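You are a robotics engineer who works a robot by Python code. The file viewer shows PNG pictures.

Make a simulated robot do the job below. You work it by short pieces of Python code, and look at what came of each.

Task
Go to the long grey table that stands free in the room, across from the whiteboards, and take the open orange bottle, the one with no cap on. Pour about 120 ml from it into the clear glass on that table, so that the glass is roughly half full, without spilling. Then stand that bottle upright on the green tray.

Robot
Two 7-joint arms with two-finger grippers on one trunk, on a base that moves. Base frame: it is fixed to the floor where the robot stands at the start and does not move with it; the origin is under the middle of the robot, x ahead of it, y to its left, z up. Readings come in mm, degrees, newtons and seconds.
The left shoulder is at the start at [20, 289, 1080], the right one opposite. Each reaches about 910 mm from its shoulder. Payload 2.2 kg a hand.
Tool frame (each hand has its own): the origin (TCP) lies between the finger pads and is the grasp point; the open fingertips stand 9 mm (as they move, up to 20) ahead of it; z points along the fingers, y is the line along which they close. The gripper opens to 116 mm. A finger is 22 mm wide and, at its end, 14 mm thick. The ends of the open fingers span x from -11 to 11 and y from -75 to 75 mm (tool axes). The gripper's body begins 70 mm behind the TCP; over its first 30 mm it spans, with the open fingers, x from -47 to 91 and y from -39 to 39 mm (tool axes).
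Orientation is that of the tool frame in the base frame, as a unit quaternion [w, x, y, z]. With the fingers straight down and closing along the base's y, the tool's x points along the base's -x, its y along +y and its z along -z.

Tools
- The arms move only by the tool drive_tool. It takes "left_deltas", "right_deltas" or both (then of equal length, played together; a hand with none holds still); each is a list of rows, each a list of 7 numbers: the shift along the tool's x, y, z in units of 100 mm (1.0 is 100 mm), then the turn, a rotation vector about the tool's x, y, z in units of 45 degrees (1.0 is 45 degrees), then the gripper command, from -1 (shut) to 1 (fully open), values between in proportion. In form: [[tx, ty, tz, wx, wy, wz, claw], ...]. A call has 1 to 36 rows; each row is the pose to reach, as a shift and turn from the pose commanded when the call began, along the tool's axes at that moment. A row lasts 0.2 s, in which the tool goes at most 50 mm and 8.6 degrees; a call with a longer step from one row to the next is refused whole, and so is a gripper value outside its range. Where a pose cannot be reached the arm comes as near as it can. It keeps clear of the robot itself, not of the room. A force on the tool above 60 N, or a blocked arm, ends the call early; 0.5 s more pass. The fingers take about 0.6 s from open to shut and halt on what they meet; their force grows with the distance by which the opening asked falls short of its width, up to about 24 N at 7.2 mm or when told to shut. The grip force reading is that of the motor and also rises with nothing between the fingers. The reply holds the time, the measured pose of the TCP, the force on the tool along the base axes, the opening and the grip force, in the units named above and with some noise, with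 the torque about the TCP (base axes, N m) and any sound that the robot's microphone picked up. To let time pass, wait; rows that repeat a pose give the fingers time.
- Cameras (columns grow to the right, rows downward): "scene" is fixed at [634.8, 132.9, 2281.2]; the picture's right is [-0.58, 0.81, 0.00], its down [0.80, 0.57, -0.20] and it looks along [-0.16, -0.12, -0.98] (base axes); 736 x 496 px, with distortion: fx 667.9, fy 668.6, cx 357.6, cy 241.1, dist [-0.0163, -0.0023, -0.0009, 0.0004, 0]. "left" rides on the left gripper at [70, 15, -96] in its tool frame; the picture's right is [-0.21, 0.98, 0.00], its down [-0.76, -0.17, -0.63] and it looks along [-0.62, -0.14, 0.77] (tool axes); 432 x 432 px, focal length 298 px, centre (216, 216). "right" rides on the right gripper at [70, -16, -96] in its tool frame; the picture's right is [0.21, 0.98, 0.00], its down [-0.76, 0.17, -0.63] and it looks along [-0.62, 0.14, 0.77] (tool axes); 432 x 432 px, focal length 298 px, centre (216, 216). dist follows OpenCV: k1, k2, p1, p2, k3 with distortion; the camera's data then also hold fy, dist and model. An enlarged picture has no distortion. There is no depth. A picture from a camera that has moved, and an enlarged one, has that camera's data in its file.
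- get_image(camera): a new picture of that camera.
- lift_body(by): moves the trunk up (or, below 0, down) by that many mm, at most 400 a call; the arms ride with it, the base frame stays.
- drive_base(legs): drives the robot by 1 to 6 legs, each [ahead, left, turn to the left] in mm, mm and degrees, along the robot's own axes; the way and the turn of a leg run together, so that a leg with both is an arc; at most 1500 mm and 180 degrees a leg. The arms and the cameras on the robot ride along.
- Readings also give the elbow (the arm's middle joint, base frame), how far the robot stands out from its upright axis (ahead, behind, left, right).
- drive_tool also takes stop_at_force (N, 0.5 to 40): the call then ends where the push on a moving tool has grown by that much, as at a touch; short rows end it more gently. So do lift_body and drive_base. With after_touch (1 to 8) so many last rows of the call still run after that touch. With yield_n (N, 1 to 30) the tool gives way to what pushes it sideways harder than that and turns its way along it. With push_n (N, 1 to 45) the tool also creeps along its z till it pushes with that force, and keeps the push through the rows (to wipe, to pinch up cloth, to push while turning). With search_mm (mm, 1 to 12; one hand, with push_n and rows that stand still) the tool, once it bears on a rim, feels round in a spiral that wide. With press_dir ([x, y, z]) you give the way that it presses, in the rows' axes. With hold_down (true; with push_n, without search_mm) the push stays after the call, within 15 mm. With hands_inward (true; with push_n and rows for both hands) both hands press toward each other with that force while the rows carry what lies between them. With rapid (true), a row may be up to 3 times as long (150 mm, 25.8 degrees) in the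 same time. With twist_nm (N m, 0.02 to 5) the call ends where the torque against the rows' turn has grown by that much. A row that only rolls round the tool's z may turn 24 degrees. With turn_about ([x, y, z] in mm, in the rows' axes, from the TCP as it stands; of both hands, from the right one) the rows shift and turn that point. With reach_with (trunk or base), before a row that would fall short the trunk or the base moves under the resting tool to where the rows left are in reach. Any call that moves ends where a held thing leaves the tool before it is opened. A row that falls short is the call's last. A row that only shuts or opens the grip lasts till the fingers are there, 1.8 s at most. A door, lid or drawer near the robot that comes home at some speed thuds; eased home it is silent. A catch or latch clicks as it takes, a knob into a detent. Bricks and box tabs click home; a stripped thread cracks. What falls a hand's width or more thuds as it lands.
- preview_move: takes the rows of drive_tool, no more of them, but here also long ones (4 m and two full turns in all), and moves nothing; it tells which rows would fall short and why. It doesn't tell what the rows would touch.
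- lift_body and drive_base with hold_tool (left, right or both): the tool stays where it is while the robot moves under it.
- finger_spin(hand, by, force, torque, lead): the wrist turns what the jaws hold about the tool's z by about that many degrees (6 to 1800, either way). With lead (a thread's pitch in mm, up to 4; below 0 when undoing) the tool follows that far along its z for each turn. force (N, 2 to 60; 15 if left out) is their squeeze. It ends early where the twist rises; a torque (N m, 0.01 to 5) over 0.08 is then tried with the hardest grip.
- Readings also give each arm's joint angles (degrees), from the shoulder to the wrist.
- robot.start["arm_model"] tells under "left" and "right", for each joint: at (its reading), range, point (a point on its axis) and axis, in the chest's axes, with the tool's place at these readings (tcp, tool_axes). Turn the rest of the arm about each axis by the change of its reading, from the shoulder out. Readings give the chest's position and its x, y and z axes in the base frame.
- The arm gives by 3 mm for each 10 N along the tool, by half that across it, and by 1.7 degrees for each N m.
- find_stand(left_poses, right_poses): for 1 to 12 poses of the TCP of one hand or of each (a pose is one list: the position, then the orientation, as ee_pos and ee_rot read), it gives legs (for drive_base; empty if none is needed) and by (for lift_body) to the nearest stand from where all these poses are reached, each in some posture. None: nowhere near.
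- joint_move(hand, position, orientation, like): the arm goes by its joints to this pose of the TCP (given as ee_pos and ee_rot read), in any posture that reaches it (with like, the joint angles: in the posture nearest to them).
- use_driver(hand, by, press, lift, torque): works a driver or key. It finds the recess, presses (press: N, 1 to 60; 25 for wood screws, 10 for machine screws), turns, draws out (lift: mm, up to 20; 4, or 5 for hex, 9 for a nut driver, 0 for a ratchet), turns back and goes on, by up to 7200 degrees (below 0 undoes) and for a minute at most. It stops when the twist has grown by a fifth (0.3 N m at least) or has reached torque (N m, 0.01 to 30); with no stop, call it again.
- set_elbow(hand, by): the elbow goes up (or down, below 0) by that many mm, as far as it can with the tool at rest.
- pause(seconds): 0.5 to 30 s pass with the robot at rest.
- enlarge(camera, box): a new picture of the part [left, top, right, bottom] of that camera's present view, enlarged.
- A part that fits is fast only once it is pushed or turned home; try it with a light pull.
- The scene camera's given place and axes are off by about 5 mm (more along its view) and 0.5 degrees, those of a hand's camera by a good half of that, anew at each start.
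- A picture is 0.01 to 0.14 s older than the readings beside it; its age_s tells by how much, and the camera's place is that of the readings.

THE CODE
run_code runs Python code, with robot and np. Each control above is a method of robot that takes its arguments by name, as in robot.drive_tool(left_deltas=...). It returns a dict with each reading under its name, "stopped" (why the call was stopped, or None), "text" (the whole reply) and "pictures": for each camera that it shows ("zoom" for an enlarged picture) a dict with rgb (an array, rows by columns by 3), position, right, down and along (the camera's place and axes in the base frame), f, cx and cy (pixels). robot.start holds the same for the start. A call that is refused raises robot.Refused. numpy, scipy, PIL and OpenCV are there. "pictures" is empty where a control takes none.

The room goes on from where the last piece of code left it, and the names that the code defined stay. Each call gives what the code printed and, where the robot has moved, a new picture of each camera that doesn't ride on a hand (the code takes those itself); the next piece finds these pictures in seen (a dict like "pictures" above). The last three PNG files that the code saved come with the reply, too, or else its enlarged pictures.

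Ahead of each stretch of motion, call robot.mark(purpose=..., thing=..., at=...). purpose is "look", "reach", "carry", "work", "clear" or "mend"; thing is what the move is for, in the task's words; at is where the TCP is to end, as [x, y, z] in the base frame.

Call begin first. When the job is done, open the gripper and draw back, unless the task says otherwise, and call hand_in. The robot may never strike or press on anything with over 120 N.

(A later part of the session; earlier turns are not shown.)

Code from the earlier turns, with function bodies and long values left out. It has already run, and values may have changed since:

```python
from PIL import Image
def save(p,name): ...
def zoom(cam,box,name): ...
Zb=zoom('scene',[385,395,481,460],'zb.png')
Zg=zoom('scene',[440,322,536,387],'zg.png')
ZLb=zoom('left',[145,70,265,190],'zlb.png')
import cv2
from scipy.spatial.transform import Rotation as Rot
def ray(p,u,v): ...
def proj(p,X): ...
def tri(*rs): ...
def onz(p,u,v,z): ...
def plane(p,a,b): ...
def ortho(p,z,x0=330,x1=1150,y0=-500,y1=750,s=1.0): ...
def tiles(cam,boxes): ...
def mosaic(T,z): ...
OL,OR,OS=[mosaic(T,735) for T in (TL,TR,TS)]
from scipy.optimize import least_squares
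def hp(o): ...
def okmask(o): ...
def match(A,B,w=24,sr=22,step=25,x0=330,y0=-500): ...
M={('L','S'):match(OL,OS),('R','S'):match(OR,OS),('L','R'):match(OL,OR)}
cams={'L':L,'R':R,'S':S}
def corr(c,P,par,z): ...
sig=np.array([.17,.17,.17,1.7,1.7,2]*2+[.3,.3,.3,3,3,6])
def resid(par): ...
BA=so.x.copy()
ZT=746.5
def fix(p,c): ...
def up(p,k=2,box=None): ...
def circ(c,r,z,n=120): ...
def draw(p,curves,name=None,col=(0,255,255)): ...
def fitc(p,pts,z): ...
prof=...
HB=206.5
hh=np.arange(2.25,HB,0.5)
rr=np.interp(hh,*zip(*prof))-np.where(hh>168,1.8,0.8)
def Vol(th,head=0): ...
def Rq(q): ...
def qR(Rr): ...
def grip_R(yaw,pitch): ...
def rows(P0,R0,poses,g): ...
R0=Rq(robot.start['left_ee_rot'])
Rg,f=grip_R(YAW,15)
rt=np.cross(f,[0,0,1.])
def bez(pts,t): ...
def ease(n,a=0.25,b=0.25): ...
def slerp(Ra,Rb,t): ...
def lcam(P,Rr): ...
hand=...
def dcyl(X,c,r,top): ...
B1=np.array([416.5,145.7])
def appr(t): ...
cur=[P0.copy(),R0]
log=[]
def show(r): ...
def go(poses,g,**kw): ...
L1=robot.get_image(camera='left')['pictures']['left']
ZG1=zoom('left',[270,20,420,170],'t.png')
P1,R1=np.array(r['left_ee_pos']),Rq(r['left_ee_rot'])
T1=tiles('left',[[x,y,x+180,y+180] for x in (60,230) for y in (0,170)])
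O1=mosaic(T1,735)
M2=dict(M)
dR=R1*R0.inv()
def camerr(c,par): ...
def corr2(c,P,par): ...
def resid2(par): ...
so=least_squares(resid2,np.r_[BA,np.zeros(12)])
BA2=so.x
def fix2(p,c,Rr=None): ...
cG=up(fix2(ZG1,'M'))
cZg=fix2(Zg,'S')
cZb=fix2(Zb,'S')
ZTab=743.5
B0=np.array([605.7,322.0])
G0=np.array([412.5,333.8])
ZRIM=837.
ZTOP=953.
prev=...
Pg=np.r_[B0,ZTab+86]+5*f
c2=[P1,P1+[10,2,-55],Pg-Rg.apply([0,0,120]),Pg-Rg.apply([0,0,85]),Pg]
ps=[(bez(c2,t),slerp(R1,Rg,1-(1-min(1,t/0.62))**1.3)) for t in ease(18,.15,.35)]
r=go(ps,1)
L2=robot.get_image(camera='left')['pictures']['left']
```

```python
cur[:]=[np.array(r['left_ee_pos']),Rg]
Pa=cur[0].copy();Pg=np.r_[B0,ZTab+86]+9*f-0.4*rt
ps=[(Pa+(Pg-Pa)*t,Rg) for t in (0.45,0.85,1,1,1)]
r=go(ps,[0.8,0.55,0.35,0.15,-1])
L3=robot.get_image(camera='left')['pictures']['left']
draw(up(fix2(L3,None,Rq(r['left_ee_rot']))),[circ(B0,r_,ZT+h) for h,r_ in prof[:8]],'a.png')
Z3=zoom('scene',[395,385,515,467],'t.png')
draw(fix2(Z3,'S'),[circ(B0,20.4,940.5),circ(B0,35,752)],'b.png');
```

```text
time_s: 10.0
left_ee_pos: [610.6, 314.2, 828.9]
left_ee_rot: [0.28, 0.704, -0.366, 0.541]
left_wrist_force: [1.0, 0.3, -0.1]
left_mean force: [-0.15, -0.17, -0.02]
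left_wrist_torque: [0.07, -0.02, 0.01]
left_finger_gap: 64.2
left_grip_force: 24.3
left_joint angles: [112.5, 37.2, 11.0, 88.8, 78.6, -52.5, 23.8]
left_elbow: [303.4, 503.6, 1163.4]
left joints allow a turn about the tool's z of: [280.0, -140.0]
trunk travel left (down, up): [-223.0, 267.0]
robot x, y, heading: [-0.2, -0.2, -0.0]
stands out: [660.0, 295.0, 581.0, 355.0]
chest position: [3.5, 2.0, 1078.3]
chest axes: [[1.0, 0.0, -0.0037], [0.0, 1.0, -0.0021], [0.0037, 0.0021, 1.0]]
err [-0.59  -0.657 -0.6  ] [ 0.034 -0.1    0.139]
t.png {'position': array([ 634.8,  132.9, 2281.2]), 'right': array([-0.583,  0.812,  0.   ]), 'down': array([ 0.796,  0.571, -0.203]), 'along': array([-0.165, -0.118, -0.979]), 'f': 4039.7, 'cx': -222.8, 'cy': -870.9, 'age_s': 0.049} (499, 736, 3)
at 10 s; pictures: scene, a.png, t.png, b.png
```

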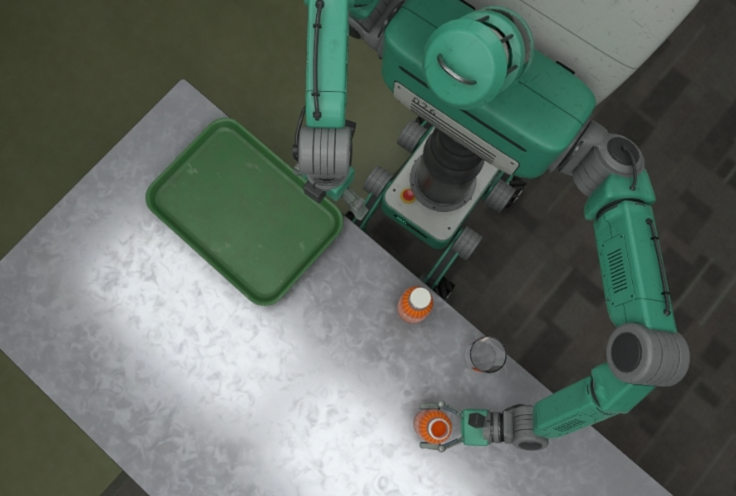

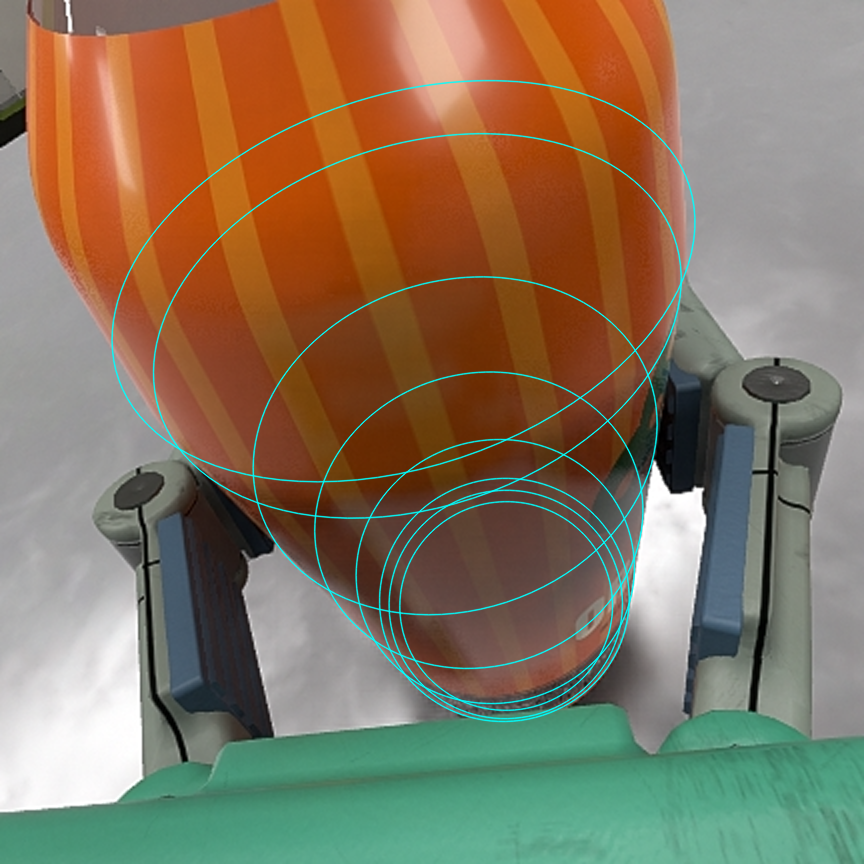

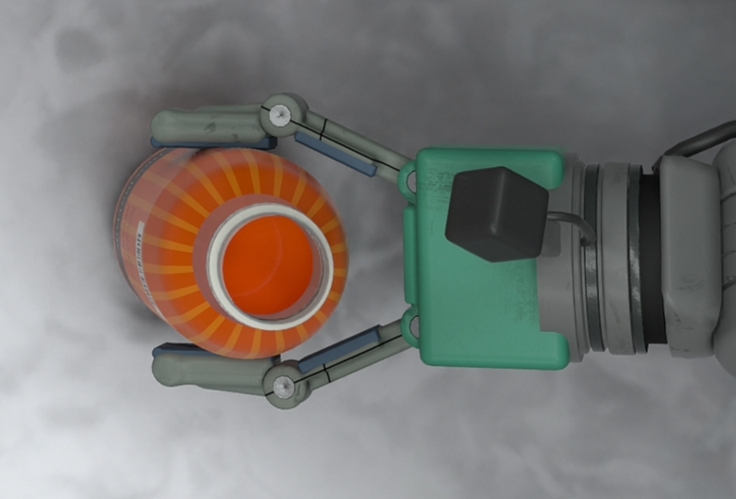

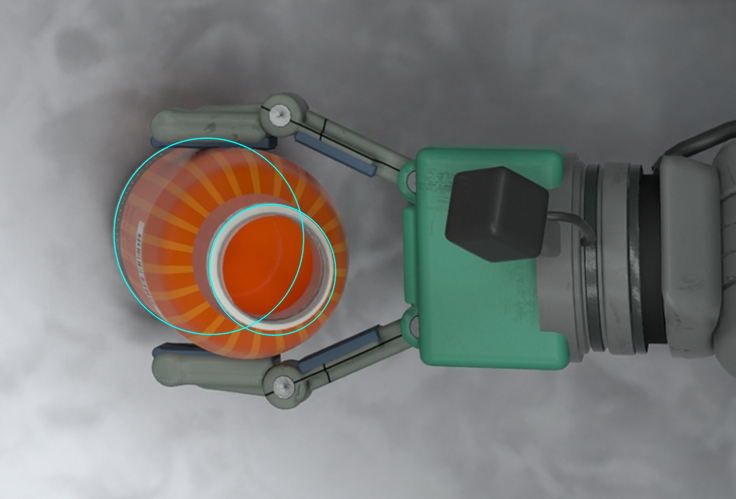

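```python
Pgr,Rgr=np.array(r['left_ee_pos']),Rq(r['left_ee_rot'])
Bc=B0+0.8*rt+0.5*f[:2] if False else B0+0.8*rt[:2]+0.5*f[:2]
toT=lambda X:Rg.inv().apply(np.array(X)-Pgr)
lipT=toT(np.r_[Bc,ZTOP]+17*rt)
profz=[(ZTab,31),(ZTab+3,33.5),(ZTab+8,35)]+[(ZT+h,r_) for h,r_ in prof[3:-1]]+[(925,17.3),(932,21),(940,20.4),(946,17.3),(ZTOP,17.3)]
botT=[toT(circ(Bc,r_,z,60)) for z,r_ in profz];botA=np.concatenate(botT)
axT=Rg.inv().apply([0,0,1.])
lipoff=np.zeros(3)
def pour(th):
    Rp=Rot.from_rotvec(f*np.radians(th))*Rg
    z=np.interp(th,[50,60,66,72,80,90],[915,886,870,860,856,854])
    return np.r_[G0,z]-10*rt+lipoff-Rp.apply(lipT),Rp
def check(ps,prev):
    for P,Rr in ps:
        X=P+Rr.apply(hand*[1,0.8,1]);Bq=P+Rr.apply(botA)
        print(P.round(),round(np.linalg.norm(P-prev[0])),round(np.degrees((Rr*prev[1].inv()).magnitude()),1),'tilt',round(np.degrees(np.arccos(min(1,Rr.apply(axT)[2]))),1),'hand-glass',round(dcyl(X,G0,40,ZRIM)),'hand-table',round(X[:,2].min()-ZTab),'bot-glass',round(dcyl(Bq,G0,40,ZRIM)),'bot-table',round(Bq[:,2].min()-ZTab),'other',round(dcyl(np.r_[X,Bq],B1,35,956)));prev=(P,Rr)
cur[:]=[Pgr,Rg]
Pe,Re=pour(60)
c3=[Pgr,Pgr+[0,0,55],(Pgr+Pe)/2+[0,0,50],Pe+[0,0,12],Pe]
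sm=lambda x:(lambda u:u*u*(3-2*u))(np.clip(x,0,1))
ts=ease(20,.25,.3)
ps=[(bez(c3,t),slerp(Rg,Re,sm(((i+1)/20-0.25)/0.75))) for i,t in enumerate(ts)]
check(ps,cur);check([pour(t) for t in (63,66,69,72,75,78,81,84)],ps[-1])
print(robot.preview_move(left_deltas=rows(*cur,ps+[pour(t) for t in (66,72,78,84)],-1))['text'])
```

```text
[611. 314. 830.] 2 0.0 tilt 0.0 hand-glass 75 hand-table 60 bot-glass 118 bot-table 2 other 161
[610. 314. 835.] 4 0.0 tilt 0.0 hand-glass 75 hand-table 64 bot-glass 118 bot-table 6 other 161
[610. 315. 841.] 7 0.0 tilt 0.0 hand-glass 75 hand-table 71 bot-glass 117 bot-table 12 other 161
[608. 317. 849.] 8 0.0 tilt 0.0 hand-glass 75 hand-table 79 bot-glass 115 bot-table 20 other 160
[604. 321. 858.] 10 0.0 tilt 0.0 hand-glass 74 hand-table 87 bot-glass 111 bot-table 29 other 160
[597. 327. 864.] 11 0.8 tilt 0.8 hand-glass 72 hand-table 93 bot-glass 105 bot-table 35 other 159
[590. 334. 868.] 11 2.2 tilt 2.9 hand-glass 67 hand-table 96 bot-glass 99 bot-table 38 other 159
[582. 342. 870.] 12 3.3 tilt 6.2 hand-glass 60 hand-table 96 bot-glass 92 bot-table 39 other 159
[573. 350. 870.] 12 4.3 tilt 10.5 hand-glass 52 hand-table 94 bot-glass 86 bot-table 37 other 160
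[563. 359. 869.] 13 5.0 tilt 15.6 hand-glass 45 hand-table 89 bot-glass 80 bot-table 35 other 163
[554. 367. 866.] 13 5.6 tilt 21.1 hand-glass 40 hand-table 84 bot-glass 71 bot-table 32 other 167
[545. 376. 862.] 13 5.9 tilt 27.0 hand-glass 35 hand-table 78 bot-glass 64 bot-table 28 other 168
[538. 383. 857.] 12 6.0 tilt 33.0 hand-glass 30 hand-table 70 bot-glass 54 bot-table 25 other 164
[531. 390. 852.] 11 5.9 tilt 38.9 hand-glass 31 hand-table 61 bot-glass 44 bot-table 23 other 161
[526. 394. 848.] 8 5.6 tilt 44.4 hand-glass 34 hand-table 53 bot-glass 35 bot-table 21 other 158
[523. 397. 844.] 5 5.0 tilt 49.5 hand-glass 36 hand-table 46 bot-glass 28 bot-table 21 other 156
[522. 398. 842.] 3 4.3 tilt 53.8 hand-glass 33 hand-table 42 bot-glass 22 bot-table 22 other 153
[521. 399. 840.] 2 3.3 tilt 57.1 hand-glass 31 hand-table 39 bot-glass 18 bot-table 23 other 151
[521. 399. 839.] 1 2.2 tilt 59.2 hand-glass 26 hand-table 37 bot-glass 17 bot-table 25 other 150
[521. 399. 839.] 0 0.8 tilt 60.0 hand-glass 24 hand-table 37 bot-glass 16 bot-table 25 other 150
[523. 400. 837.] 3 3.0 tilt 63.0 hand-glass 16 hand-table 34 bot-glass 14 bot-table 26 other 149
[524. 401. 835.] 3 3.0 tilt 66.0 hand-glass 9 hand-table 31 bot-glass 14 bot-table 27 other 149
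[526. 402. 837.] 2 3.0 tilt 69.0 hand-glass 4 hand-table 32 bot-glass 13 bot-table 32 other 149
[527. 403. 838.] 2 3.0 tilt 72.0 hand-glass 1 hand-table 33 bot-glass 12 bot-table 37 other 148
[528. 404. 843.] 5 3.0 tilt 75.0 hand-glass 2 hand-table 38 bot-glass 12 bot-table 45 other 148
[528. 404. 848.] 5 3.0 tilt 78.0 hand-glass 3 hand-table 43 bot-glass 12 bot-table 54 other 147
[528. 404. 854.] 5 3.0 tilt 81.0 hand-glass 3 hand-table 49 bot-glass 12 bot-table 63 other 147
[528. 404. 859.] 6 3.0 tilt 84.0 hand-glass 4 hand-table 55 bot-glass 12 bot-table 73 other 146
every row is in reach
at 10 s; pictures: scene
```

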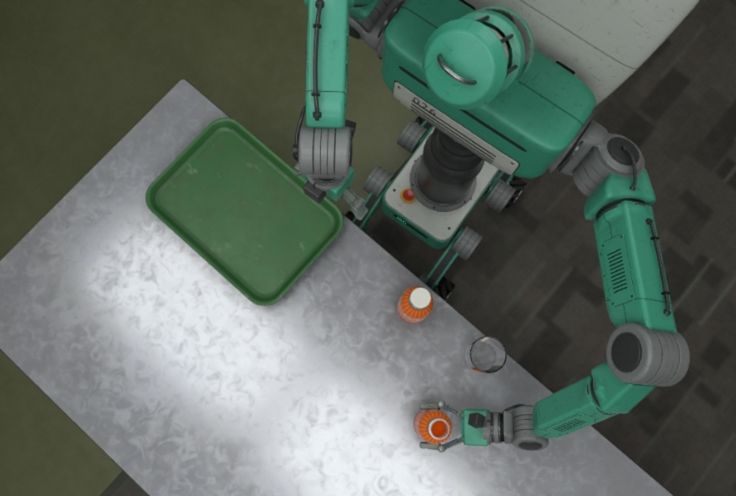

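```python
cZ3=fix2(Z3,'S')
hous=np.array([toT(onz(cZ3,u,v,z)) for u,v in [(445,238),(455,176),(502,167),(548,188),(538,255),(492,262)] for z in (905,925,950)])
hand=np.r_[[[x,y/0.8,z] for x in(-11,11) for y in(-56,56) for z in(16,-30)],[[x,y/0.8,z] for x in(-47,0,47) for y in(-40,0,40) for z in(-70,-100,-130)],[[x,y/0.8,z] for x in(-55,0,55) for y in(-55,0,55) for z in(-170,-210,-250)],hous/[1,0.8,1]]
lipoff=-2*f
Pe,Re=pour(60)
c3=[Pgr,Pgr+[0,0,55],(Pgr+Pe)/2+[0,0,50],Pe+[0,0,12],Pe]
N=22
ps=[(bez(c3,t),slerp(Rg,Re,sm(((i+1)/N-0.2)/0.8))) for i,t in enumerate(ease(N,.2,.25))]
check([ps[-1]]+[pour(t) for t in (66,72,78,84)],ps[-2])
robot.mark(purpose='carry',thing='the open orange bottle, to the clear glass',at=[float(x) for x in Pe])
r=go(ps,-1)
def look(r,box=[440,310,560,391]):
    Pm,Rm=np.array(r['left_ee_pos']),Rq(r['left_ee_rot'])
    print('tilt',np.degrees(np.arccos(Rm.apply(axT)[2])),'lip',Pm+Rm.apply(lipT))
    Zs=fix2(robot.enlarge(camera='scene',box=[425,315,575,416])['pictures']['zoom'],'S')
    draw(Zs,[Pm+Rm.apply(botT[i]) for i in (-1,-3,11)]+[circ(G0,39.8,ZRIM-1.5)],'a.png')
    Zc=fix2(robot.enlarge(camera='scene',box=[440,322,536,387])['pictures']['zoom'],'S');save(up(Zc,2,[150,60,600,480]),'b.png')
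    Lh=robot.get_image(camera='left')['pictures']['left']
    Image.fromarray(np.hstack([L3['rgb'],Lh['rgb']]).astype(np.uint8)).save('c.png')
    return Zc
Zc=look(r)
```

```text
[520. 401. 839.] 0 0.6 tilt 60.0 hand-glass 31 hand-table 40 bot-glass 16 bot-table 25 other 151
[523. 403. 835.] 6 6.0 tilt 66.0 hand-glass 29 hand-table 35 bot-glass 14 bot-table 27 other 150
[526. 405. 838.] 4 6.0 tilt 72.0 hand-glass 23 hand-table 37 bot-glass 12 bot-table 37 other 150
[527. 406. 848.] 10 6.0 tilt 78.0 hand-glass 22 hand-table 47 bot-glass 12 bot-table 54 other 149
[527. 406. 859.] 11 6.0 tilt 84.0 hand-glass 22 hand-table 59 bot-glass 12 bot-table 73 other 148
time_s: 14.6
left_ee_pos: [519.8, 399.4, 837.7]
left_ee_rot: [-0.107, 0.47, -0.586, 0.651]
left_wrist_force: [0.3, -0.2, -5.6]
left_wrist_torque: [-0.08, 0.01, -0.03]
left_finger_gap: 64.2
left_grip_force: 23.5
left_joint angles: [121.7, 62.5, 7.6, 106.0, 78.5, -48.1, -53.3]
left_elbow: [182.6, 609.9, 1139.9]
left joints allow a turn about the tool's z of: [120.0, -220.0]
trunk travel left (down, up): [-223.0, 267.0]
robot x, y, heading: [-0.2, -0.2, -0.0]
stands out: [559.0, 295.0, 692.0, 354.0]
chest position: [4.4, 4.7, 1078.5]
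chest axes: [[1.0, 0.0, -0.0036], [0.0, 1.0, -0.0035], [0.0036, 0.0035, 1.0]]
err [ 0.126 -1.265 -1.267] [-0.196  0.153  0.033]
tilt 59.76247526864983 lip [419.831 340.013 885.203]
at 15 s; pictures: scene, a.png, b.png, c.png
```

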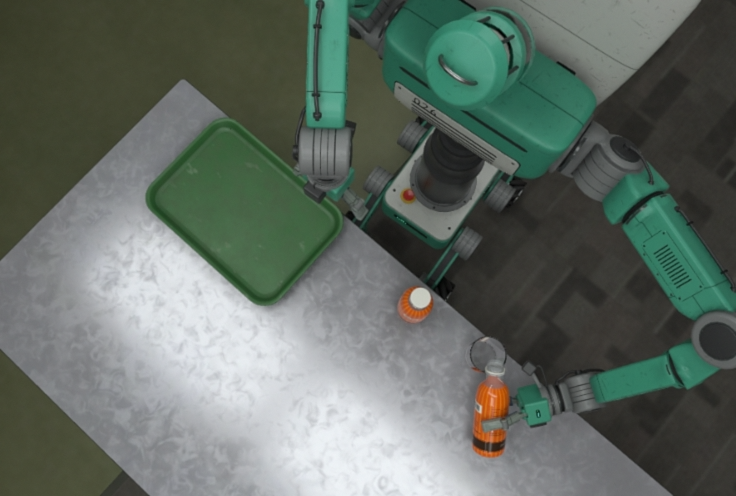

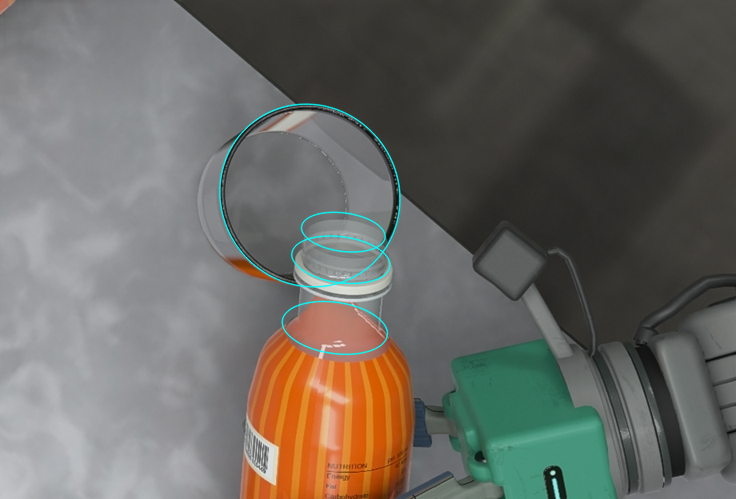

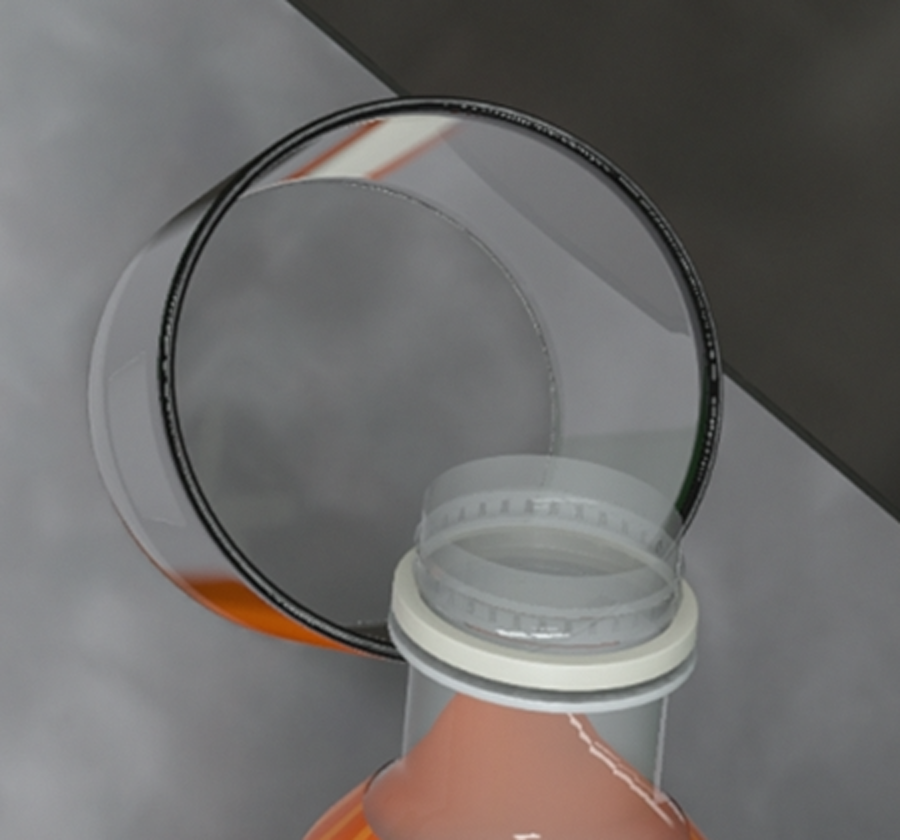

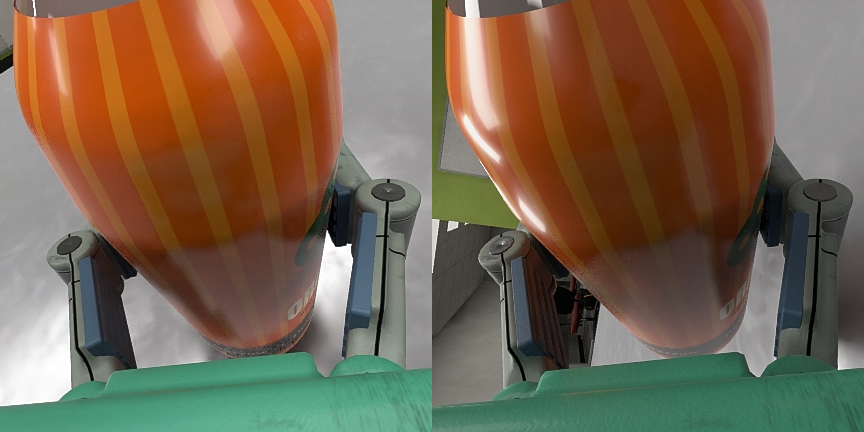

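```python
robot.mark(purpose='work',thing='pour about 120 ml from the bottle into the clear glass',at=[float(x) for x in pour(79)[0]])
w=robot.pause(seconds=2);print('\n'.join(l for l in w['text'].split('\n') if 'force' in l or 'torque' in l or 'time' in l))
Zc=look(w)
for hd in (-8,-10,-12,-14,-16): print(hd,Vol(59.8,hd))
```

```text
time_s: 16.6
left_wrist_force: [-0.1, -0.3, -5.6]
left_mean force: [0.14, 0.08, -5.29]
left_wrist_torque: [-0.05, 0.0, 0.02]
left_grip_force: 23.1
right_wrist_force: [0.5, 0.4, 0.5]
right_mean force: [0.0, -0.02, 0.25]
right_wrist_torque: [-0.01, -0.03, 0.0]
right_grip_force: 0.0
tilt 59.76247526864983 lip [419.831 339.813 885.503]
-8 532.5886711513775
-10 524.3802419869895
-12 515.8255725111215
-14 506.92360362305504
-16 497.66857388991593
at 17 s; pictures: scene, a.png, b.png, c.png
```

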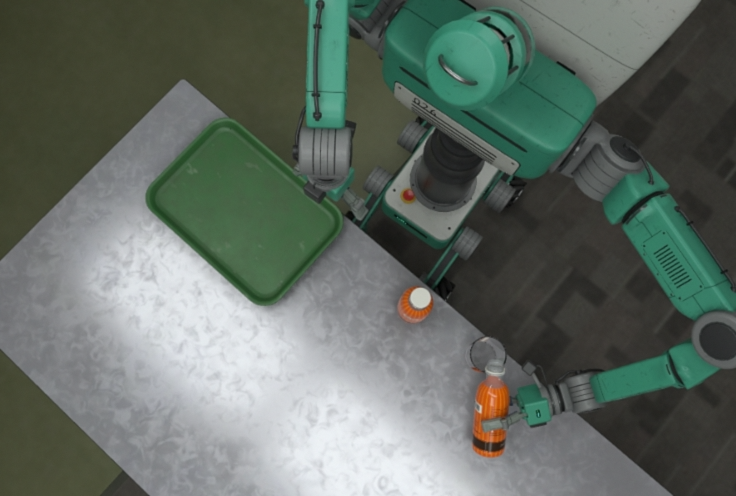

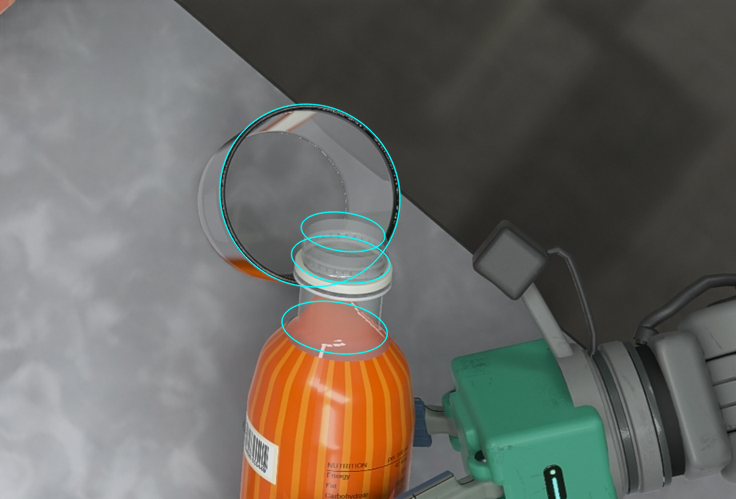

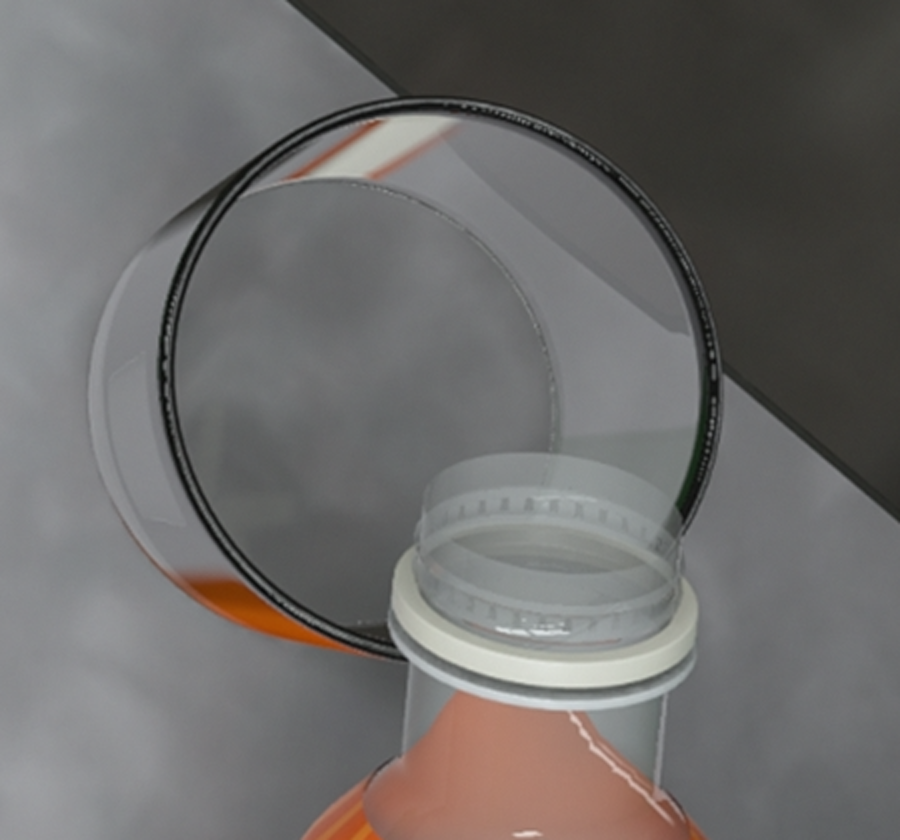

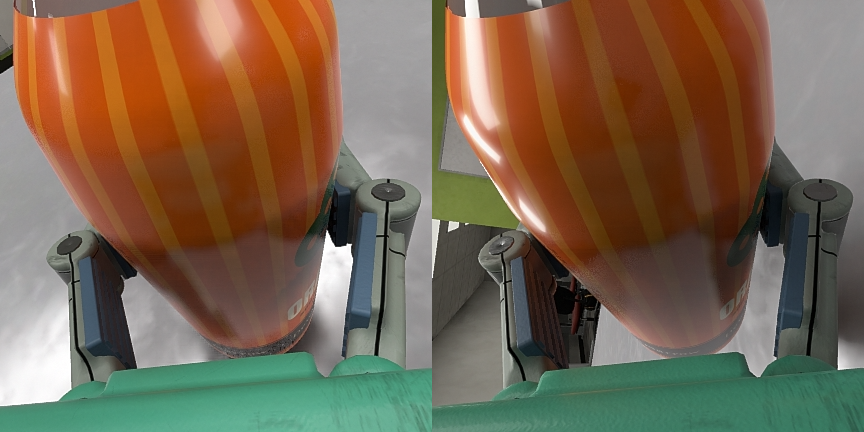

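```python
ths=[61,63,65.5,68,70,71.5,72.7,73.7,74.6,75.4,76.1,76.6,77]
ps=[]
for i,t in enumerate(ths):
    lipoff=-2*f+5*rt*min(1,(i+1)/4)
    ps.append(pour(t))
r=go(ps,-1)
def snap():
    z=robot.enlarge(camera='scene',box=[440,322,536,387]);return fix2(z['pictures']['zoom'],'S')
Za=snap();save(up(Za,2,[150,60,600,480]),'b.png')
def Vglass(z):
    d=z-754.5;r0=32.8;r1=r0+(37.7-32.8)*d/82;return np.pi*d*(r0*r0+r0*r1+r1*r1)/3e3,r1
draw(up(Za,2,[150,60,600,480]),[circ(G0,Vglass(z)[1],z) for z in (754.5,770,789)],'a.png');print([Vglass(z)[0] for z in (770,789)])
```

```text
time_s: 19.7
left_ee_pos: [521.6, 403.6, 843.7]
left_ee_rot: [-0.218, 0.377, -0.623, 0.649]
left_wrist_force: [0.3, 0.0, -4.6]
left_wrist_torque: [-0.08, -0.01, 0.01]
left_finger_gap: 64.2
left_grip_force: 23.6
left_joint angles: [119.1, 65.4, 11.5, 106.0, 78.9, -49.4, -71.8]
left_elbow: [174.5, 619.0, 1128.2]
left joints allow a turn about the tool's z of: [100.0, -240.0]
trunk travel left (down, up): [-223.0, 267.0]
robot x, y, heading: [-0.2, -0.2, -0.0]
stands out: [552.0, 295.0, 699.0, 354.0]
chest position: [4.4, 4.7, 1078.6]
chest axes: [[1.0, 0.0, -0.0036], [0.0, 1.0, -0.0035], [0.0036, 0.0035, 1.0]]
err [-1.085  0.827 -2.779] [0.094 0.174 0.117]
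[53.880960465839344, 124.08740117085763]
at 21 s; pictures: scene, b.png, a.png
```

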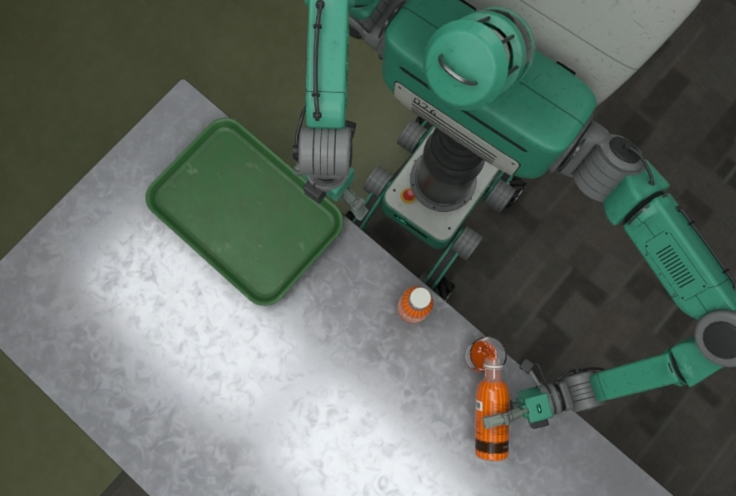

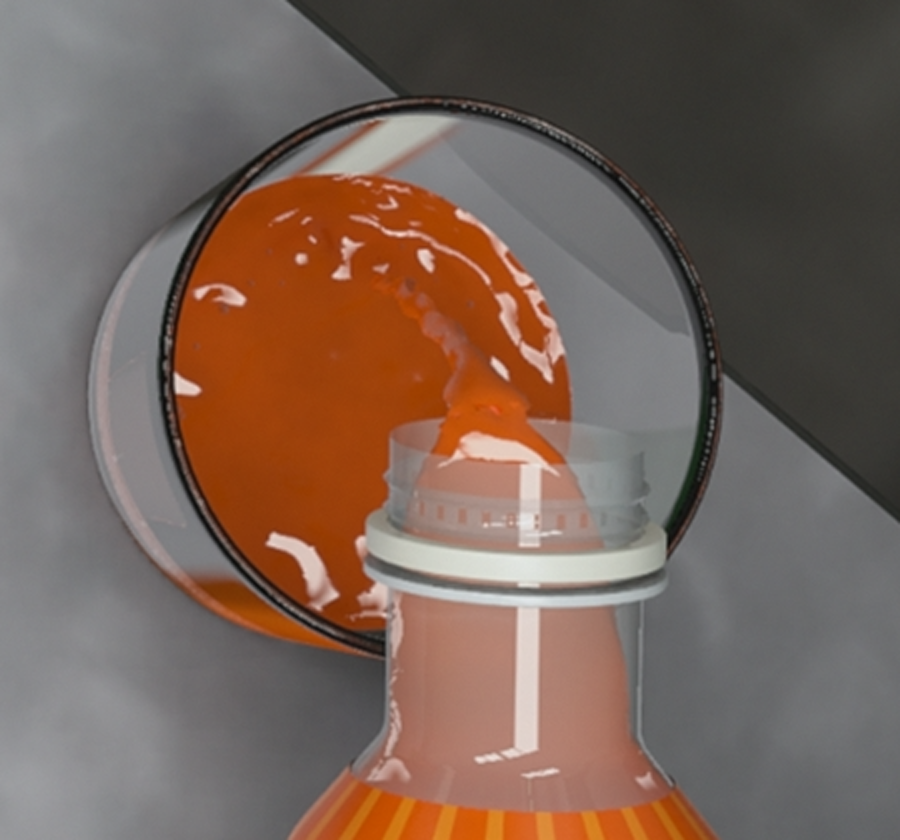

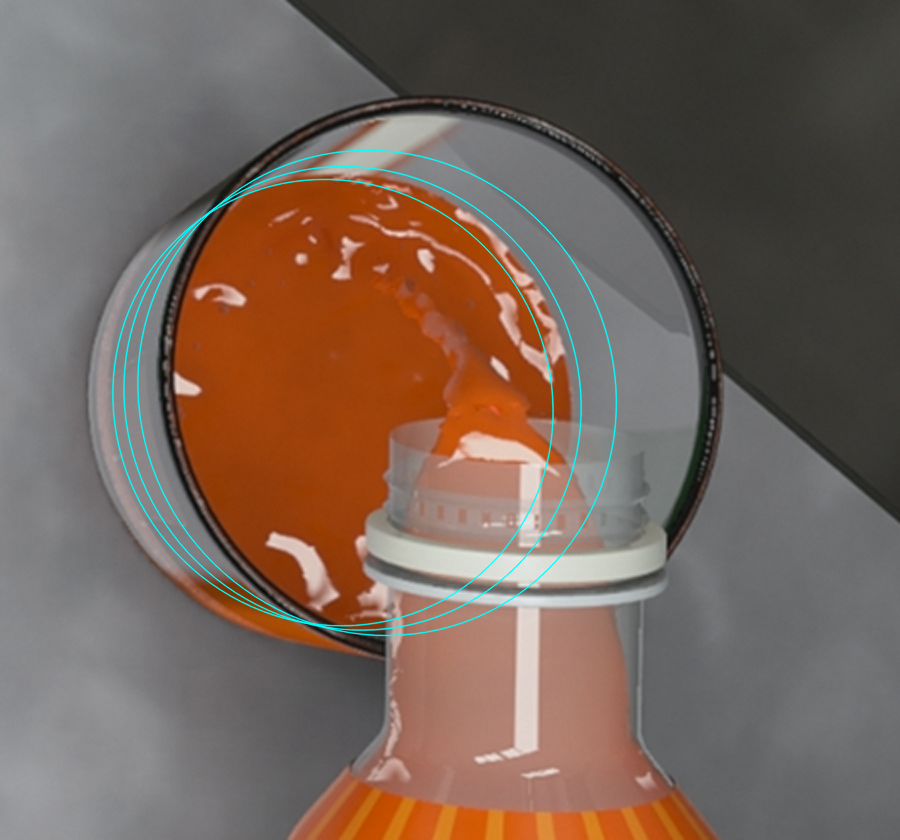

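```python
zs=np.arange(752,826,0.5)
angs=np.radians(np.arange(-58,-3,3))
e1=np.array([-0.583,0.8125]);e2=np.array([0.8125,0.583])
WP=np.array([[np.r_[G0+Vglass(z)[1]*(np.cos(a)*e1+np.sin(a)*e2),z] for z in zs] for a in angs])
def level(Zp):
    uv=(proj(Zp,WP.reshape(-1,3)).reshape(len(angs),len(zs),2)-0.5).astype(np.float32)
    s=cv2.remap(np.asarray(Zp['rgb']).astype(np.float32),uv[...,0],uv[...,1],cv2.INTER_LINEAR)
    d=s[...,0]-s[...,2];m=(d>65)|((d>22)&(s[...,0]>175))
    z=float(np.median([zs[np.nonzero(k)[0].max()] if k.any() else 754.5 for k in m]))
    return Vglass(z)[0]
def goq(ps):
    r=robot.drive_tool(left_deltas=rows(cur[0],cur[1],ps,-1));log.append(r);cur[:]=[ps[-1][0],ps[-1][1]]
    print('t',r['time_s'],r['stopped'],r['left_wrist_force']);return r
th=77.;STOP=116;shots=[]
def meas():
    Zp=snap();v=level(Zp);shots.append(Zp);print(th,round(v,1));return v
try:
    v=meas()
    if v<95:
        tgt=79.8 if v<70 else 79.0
        ps=[]
        for i,t in enumerate(np.linspace(77,tgt,11)[1:]):
            lipoff=-2*f+5*rt+np.array([0,0,2.])*(i+1)/10;ps.append(pour(t))
        r=goq(ps);th=tgt
    hist=[]
    for k in range(22):
        v=meas();hist.append(v)
        inc=(hist[-1]-hist[-3])/2 if len(hist)>2 else 5
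        if v+2*max(1,min(inc,7))>=124: break
        if len(hist)>2 and inc<2.2 and v<114 and th<83:
            d=0.9 if v<102 else 0.5
            r=goq([pour(th+d/2),pour(th+d)]);th+=d;hist=[]
finally:
    r=go([pour(th-(th-62)*s) for s in (0.12,0.32,0.54,0.74,0.88,0.96,1)],-1)
Ze=snap();print('after',level(Ze))
save(up(shots[-1],2,[150,60,600,480]),'b.png')
draw(up(Ze,2,[150,60,600,480]),[circ(G0,Vglass(z)[1],z) for z in (754.5,788)],'a.png');
```

```text
77.0 62.9
t 27.5 None [0.6, -0.1, -4.5]
79.8 92.1
79.8 101.4
79.8 107.0
79.8 110.8
79.8 114.6
79.8 118.4
time_s: 33.2
left_ee_pos: [515.8, 398.2, 837.9]
left_ee_rot: [-0.122, 0.461, -0.593, 0.649]
left_wrist_force: [-0.7, -0.9, -5.1]
left_wrist_torque: [-0.06, 0.02, 0.02]
left_finger_gap: 64.2
left_grip_force: 23.5
left_joint angles: [122.1, 63.4, 7.5, 107.1, 78.8, -47.7, -56.6]
left_elbow: [178.0, 610.7, 1143.6]
left joints allow a turn about the tool's z of: [120.0, -230.0]
trunk travel left (down, up): [-223.0, 267.0]
robot x, y, heading: [-0.2, -0.2, -0.0]
stands out: [554.0, 295.0, 695.0, 354.0]
chest position: [4.3, 4.4, 1078.5]
chest axes: [[1.0, 0.0, -0.0036], [0.0, 1.0, -0.0033], [0.0036, 0.0033, 1.0]]
err [-1.065 -0.498 -1.816] [0.228 0.303 0.201]
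after 116.47740498001485
at 33 s; pictures: scene, b.png, a.png
```

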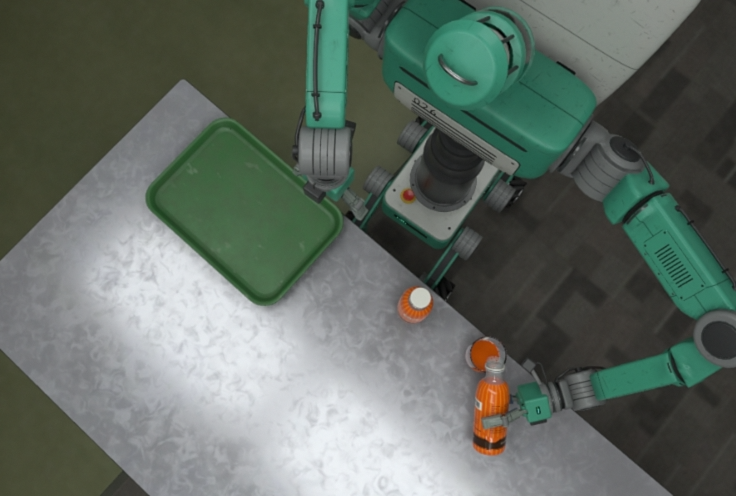

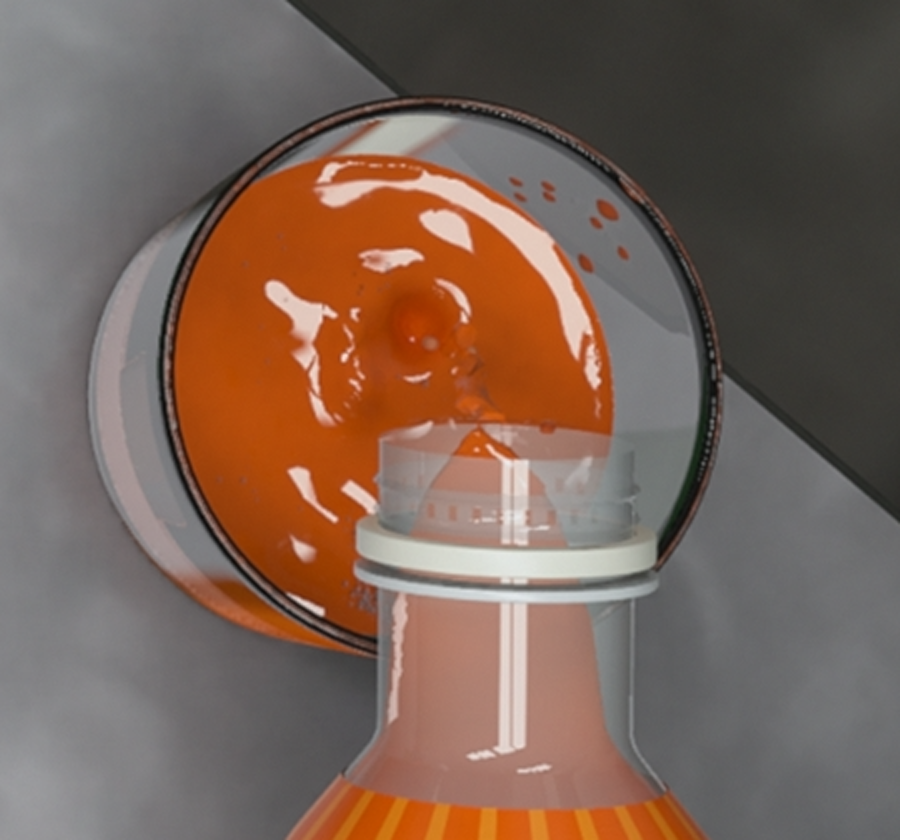

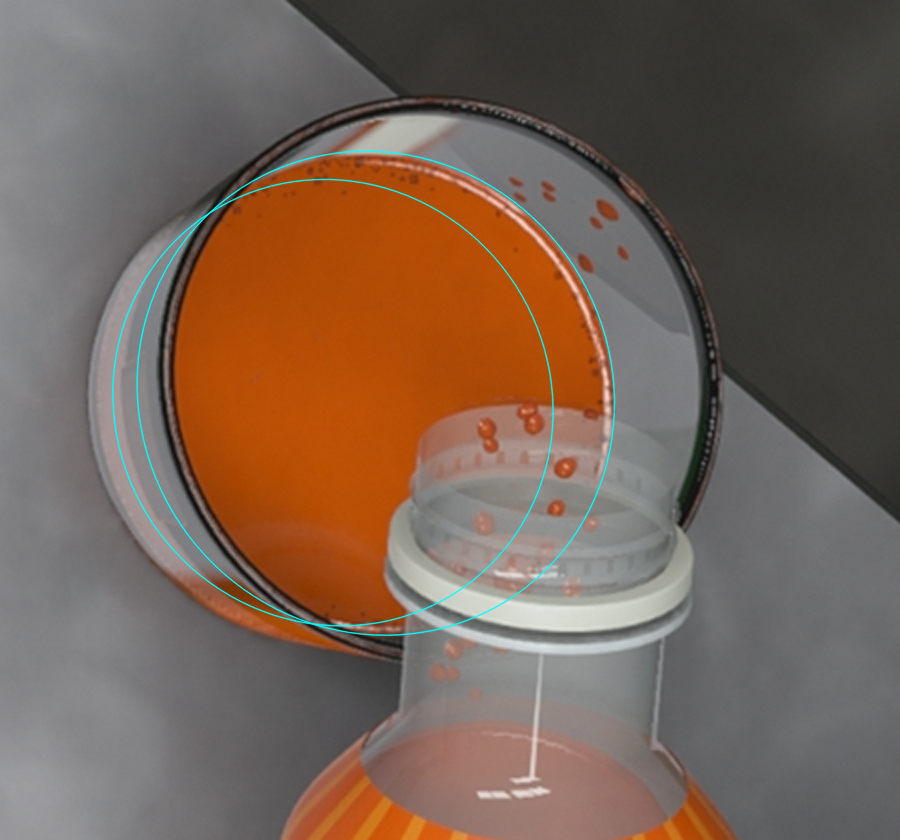

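```python
w2=robot.pause(seconds=2.5);print('\n'.join(l for l in w2['text'].split('\n') if 'mean' in l or 'time' in l))
Ze=snap();print(level(Ze))
# the drink's edge inside the bottle, before and after
def edge(Pm,Rm,head,off):
    a=Rm.apply(axT);top=Pm+Rm.apply(toT(np.r_[Bc,ZTOP]))+off
    u=np.array([0,0,1.])-a*a[2];u/=np.linalg.norm(u);s=np.cross(a,u)
    zl=(top-15.5*u)[2]+head;out=[]
    for sg in (1,-1):
        C=top+np.outer(hh-HB,a);k=(zl-C[:,2])/u[2];ok=(np.abs(k)<rr)&(hh>135)
        out.append(C[ok]+np.outer(k[ok],u)+sg*np.outer(np.sqrt(rr[ok]**2-k[ok]**2),s))
    return out
for nm,Zp,rd,heads in (('a.png',Zc,w,(-10,-14,-18)),('b.png',Ze,w2,(-26,-31,-36))):
    Pm,Rm=np.array(rd['left_ee_pos']),Rq(rd['left_ee_rot']);t=np.degrees(np.arccos(Rm.apply(axT)[2]));off=-3*rt
    print(t,[(h,round(Vol(t,h))) for h in heads])
    draw(up(Zp,4,[310,250,530,499]),sum([edge(Pm,Rm,h,off) for h in heads],[])+[Pm+off+Rm.apply(botT[-1])],nm)
U=up(Ze,2,[150,60,600,480]);save(U,'c.png')
for z in (780,785,790): print(z,fitc(U,[(250,180),(360,154),(450,170),(530,220),(590,305),(612,400),(380,633),(300,622)],z))
```

```text
time_s: 35.7
left_mean force: [0.03, 0.03, -4.33]
right_mean force: [0.08, -0.01, 0.11]
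116.47740498001485
59.76247526864983 [(-10, 525), (-14, 507), (-18, 488)]
62.096708967394115 [(-26, 424), (-31, 391), (-36, 355)]
780 (array([411.741, 334.413,  34.889]), np.float64(0.3117575570940829))
785 (array([412.472, 333.758,  34.774]), np.float64(0.31072885303917275))
790 (array([413.204, 333.104,  34.659]), np.float64(0.3097001491949669))
at 36 s; pictures: scene, a.png, b.png, c.png
```

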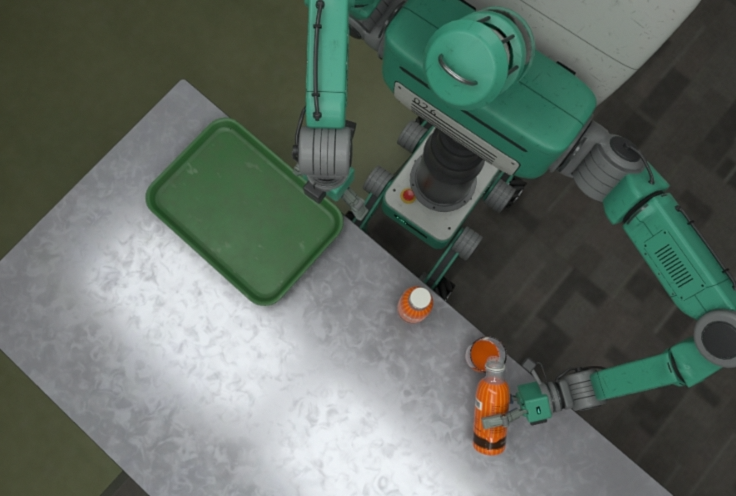

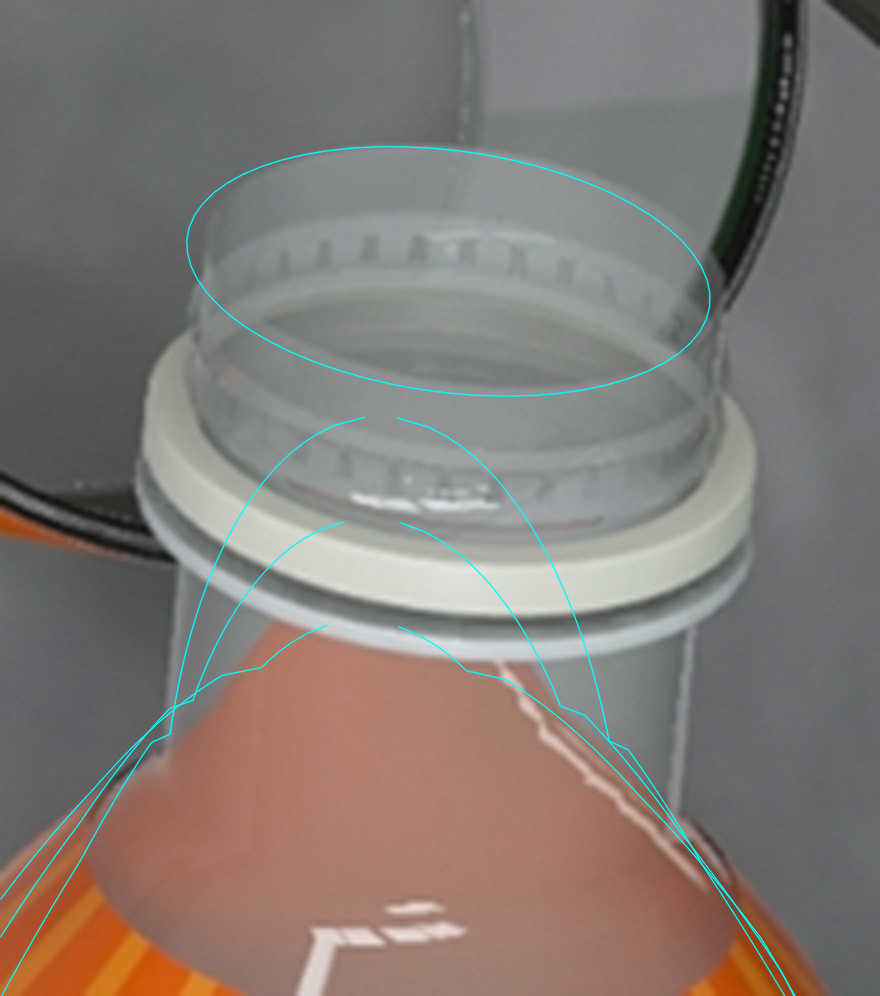

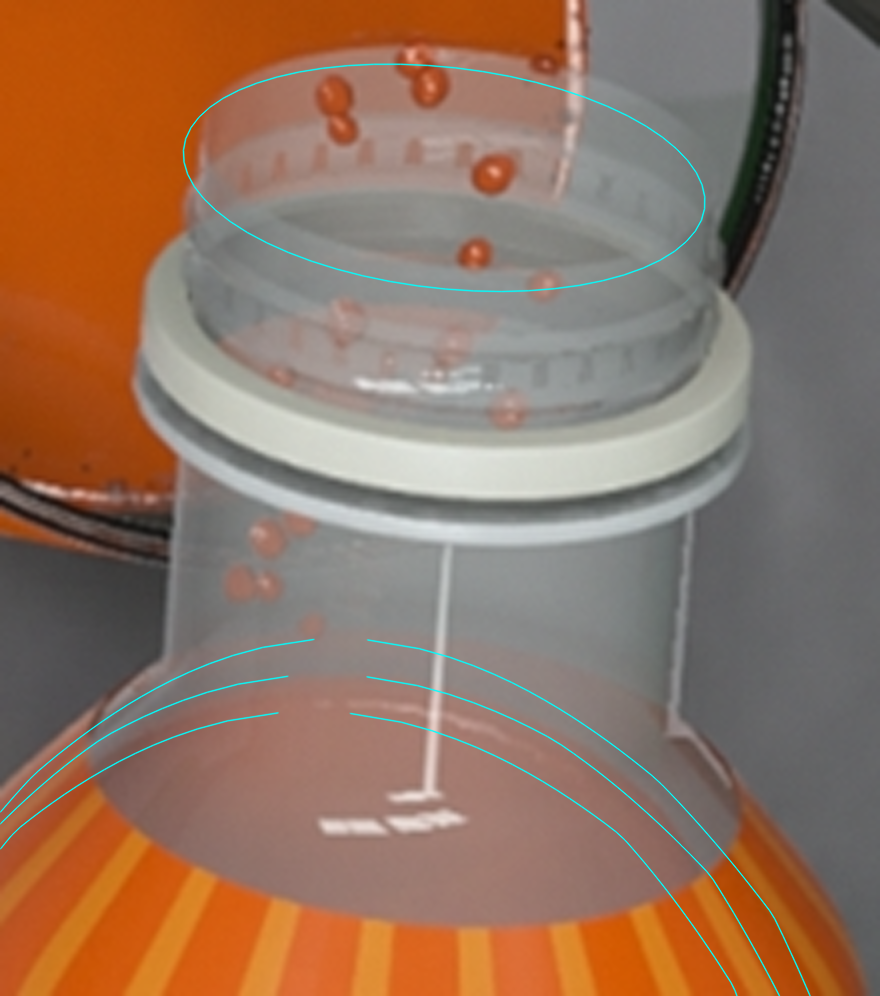

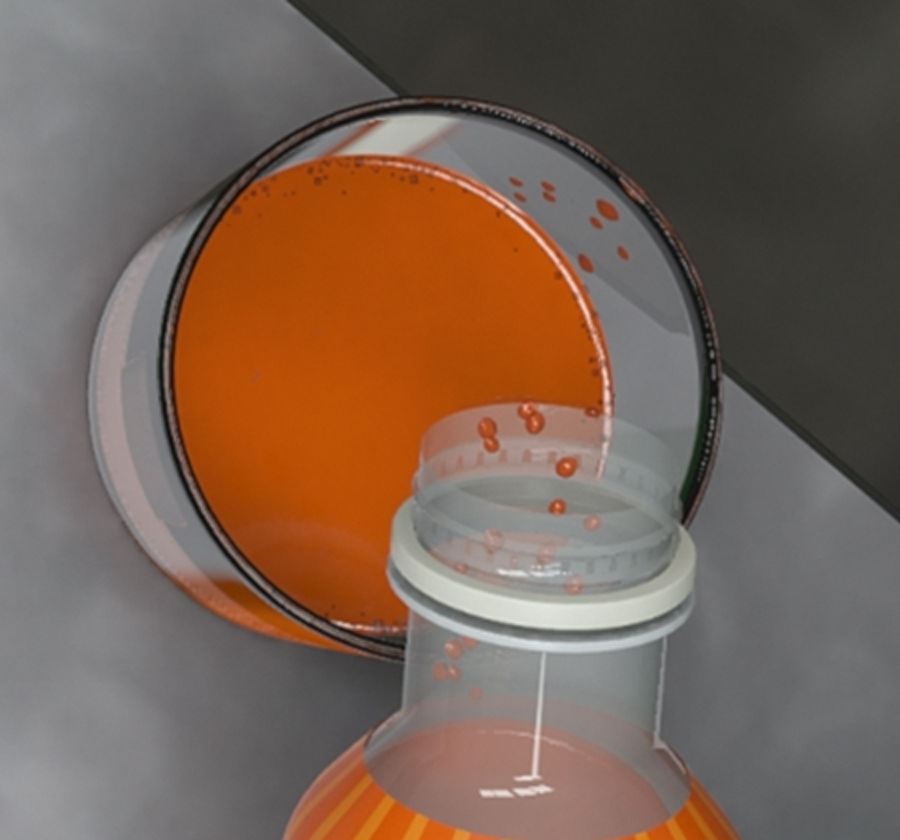

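```python
th=80.5
try:
    r=goq([pour(t) for t in (63,65.3,68.3,71.3,74,76.3,78,79.2,80,80.5)])
    for k in range(5):
        v=meas()
        if v>=126: break
finally:
    r=go([pour(th-(th-62)*s) for s in (0.12,0.32,0.54,0.74,0.9,1)],-1)
Ze=snap();print('after',level(Ze))
save(up(shots[-1],2,[150,60,600,480]),'b.png')
draw(up(Ze,2,[150,60,600,480]),[circ(G0,Vglass(z)[1],z) for z in (754.5,788)],'a.png');
```

```text
t 38.1 None [0.2, -0.5, -3.9]
80.5 129.8
time_s: 40.8
left_ee_pos: [515.8, 397.5, 837.7]
left_ee_rot: [-0.123, 0.459, -0.592, 0.651]
left_wrist_force: [-0.2, 1.0, -3.9]
left_wrist_torque: [-0.08, 0.06, -0.01]
left_finger_gap: 64.2
left_grip_force: 23.3
left_joint angles: [121.6, 63.2, 7.8, 106.7, 78.8, -48.2, -56.6]
left_elbow: [180.2, 614.1, 1140.4]
left joints allow a turn about the tool's z of: [120.0, -230.0]
trunk travel left (down, up): [-223.0, 267.0]
robot x, y, heading: [-0.2, -0.2, -0.0]
stands out: [554.0, 295.0, 694.0, 354.0]
chest position: [4.2, 2.6, 1078.9]
chest axes: [[1.0, 0.0, -0.0035], [0.0, 1.0, -0.0034], [0.0035, 0.0034, 1.0]]
err [-1.065 -1.198 -2.016] [ 0.098 -0.033  0.165]
after 135.6006196711876
at 41 s; pictures: scene, b.png, a.png
```

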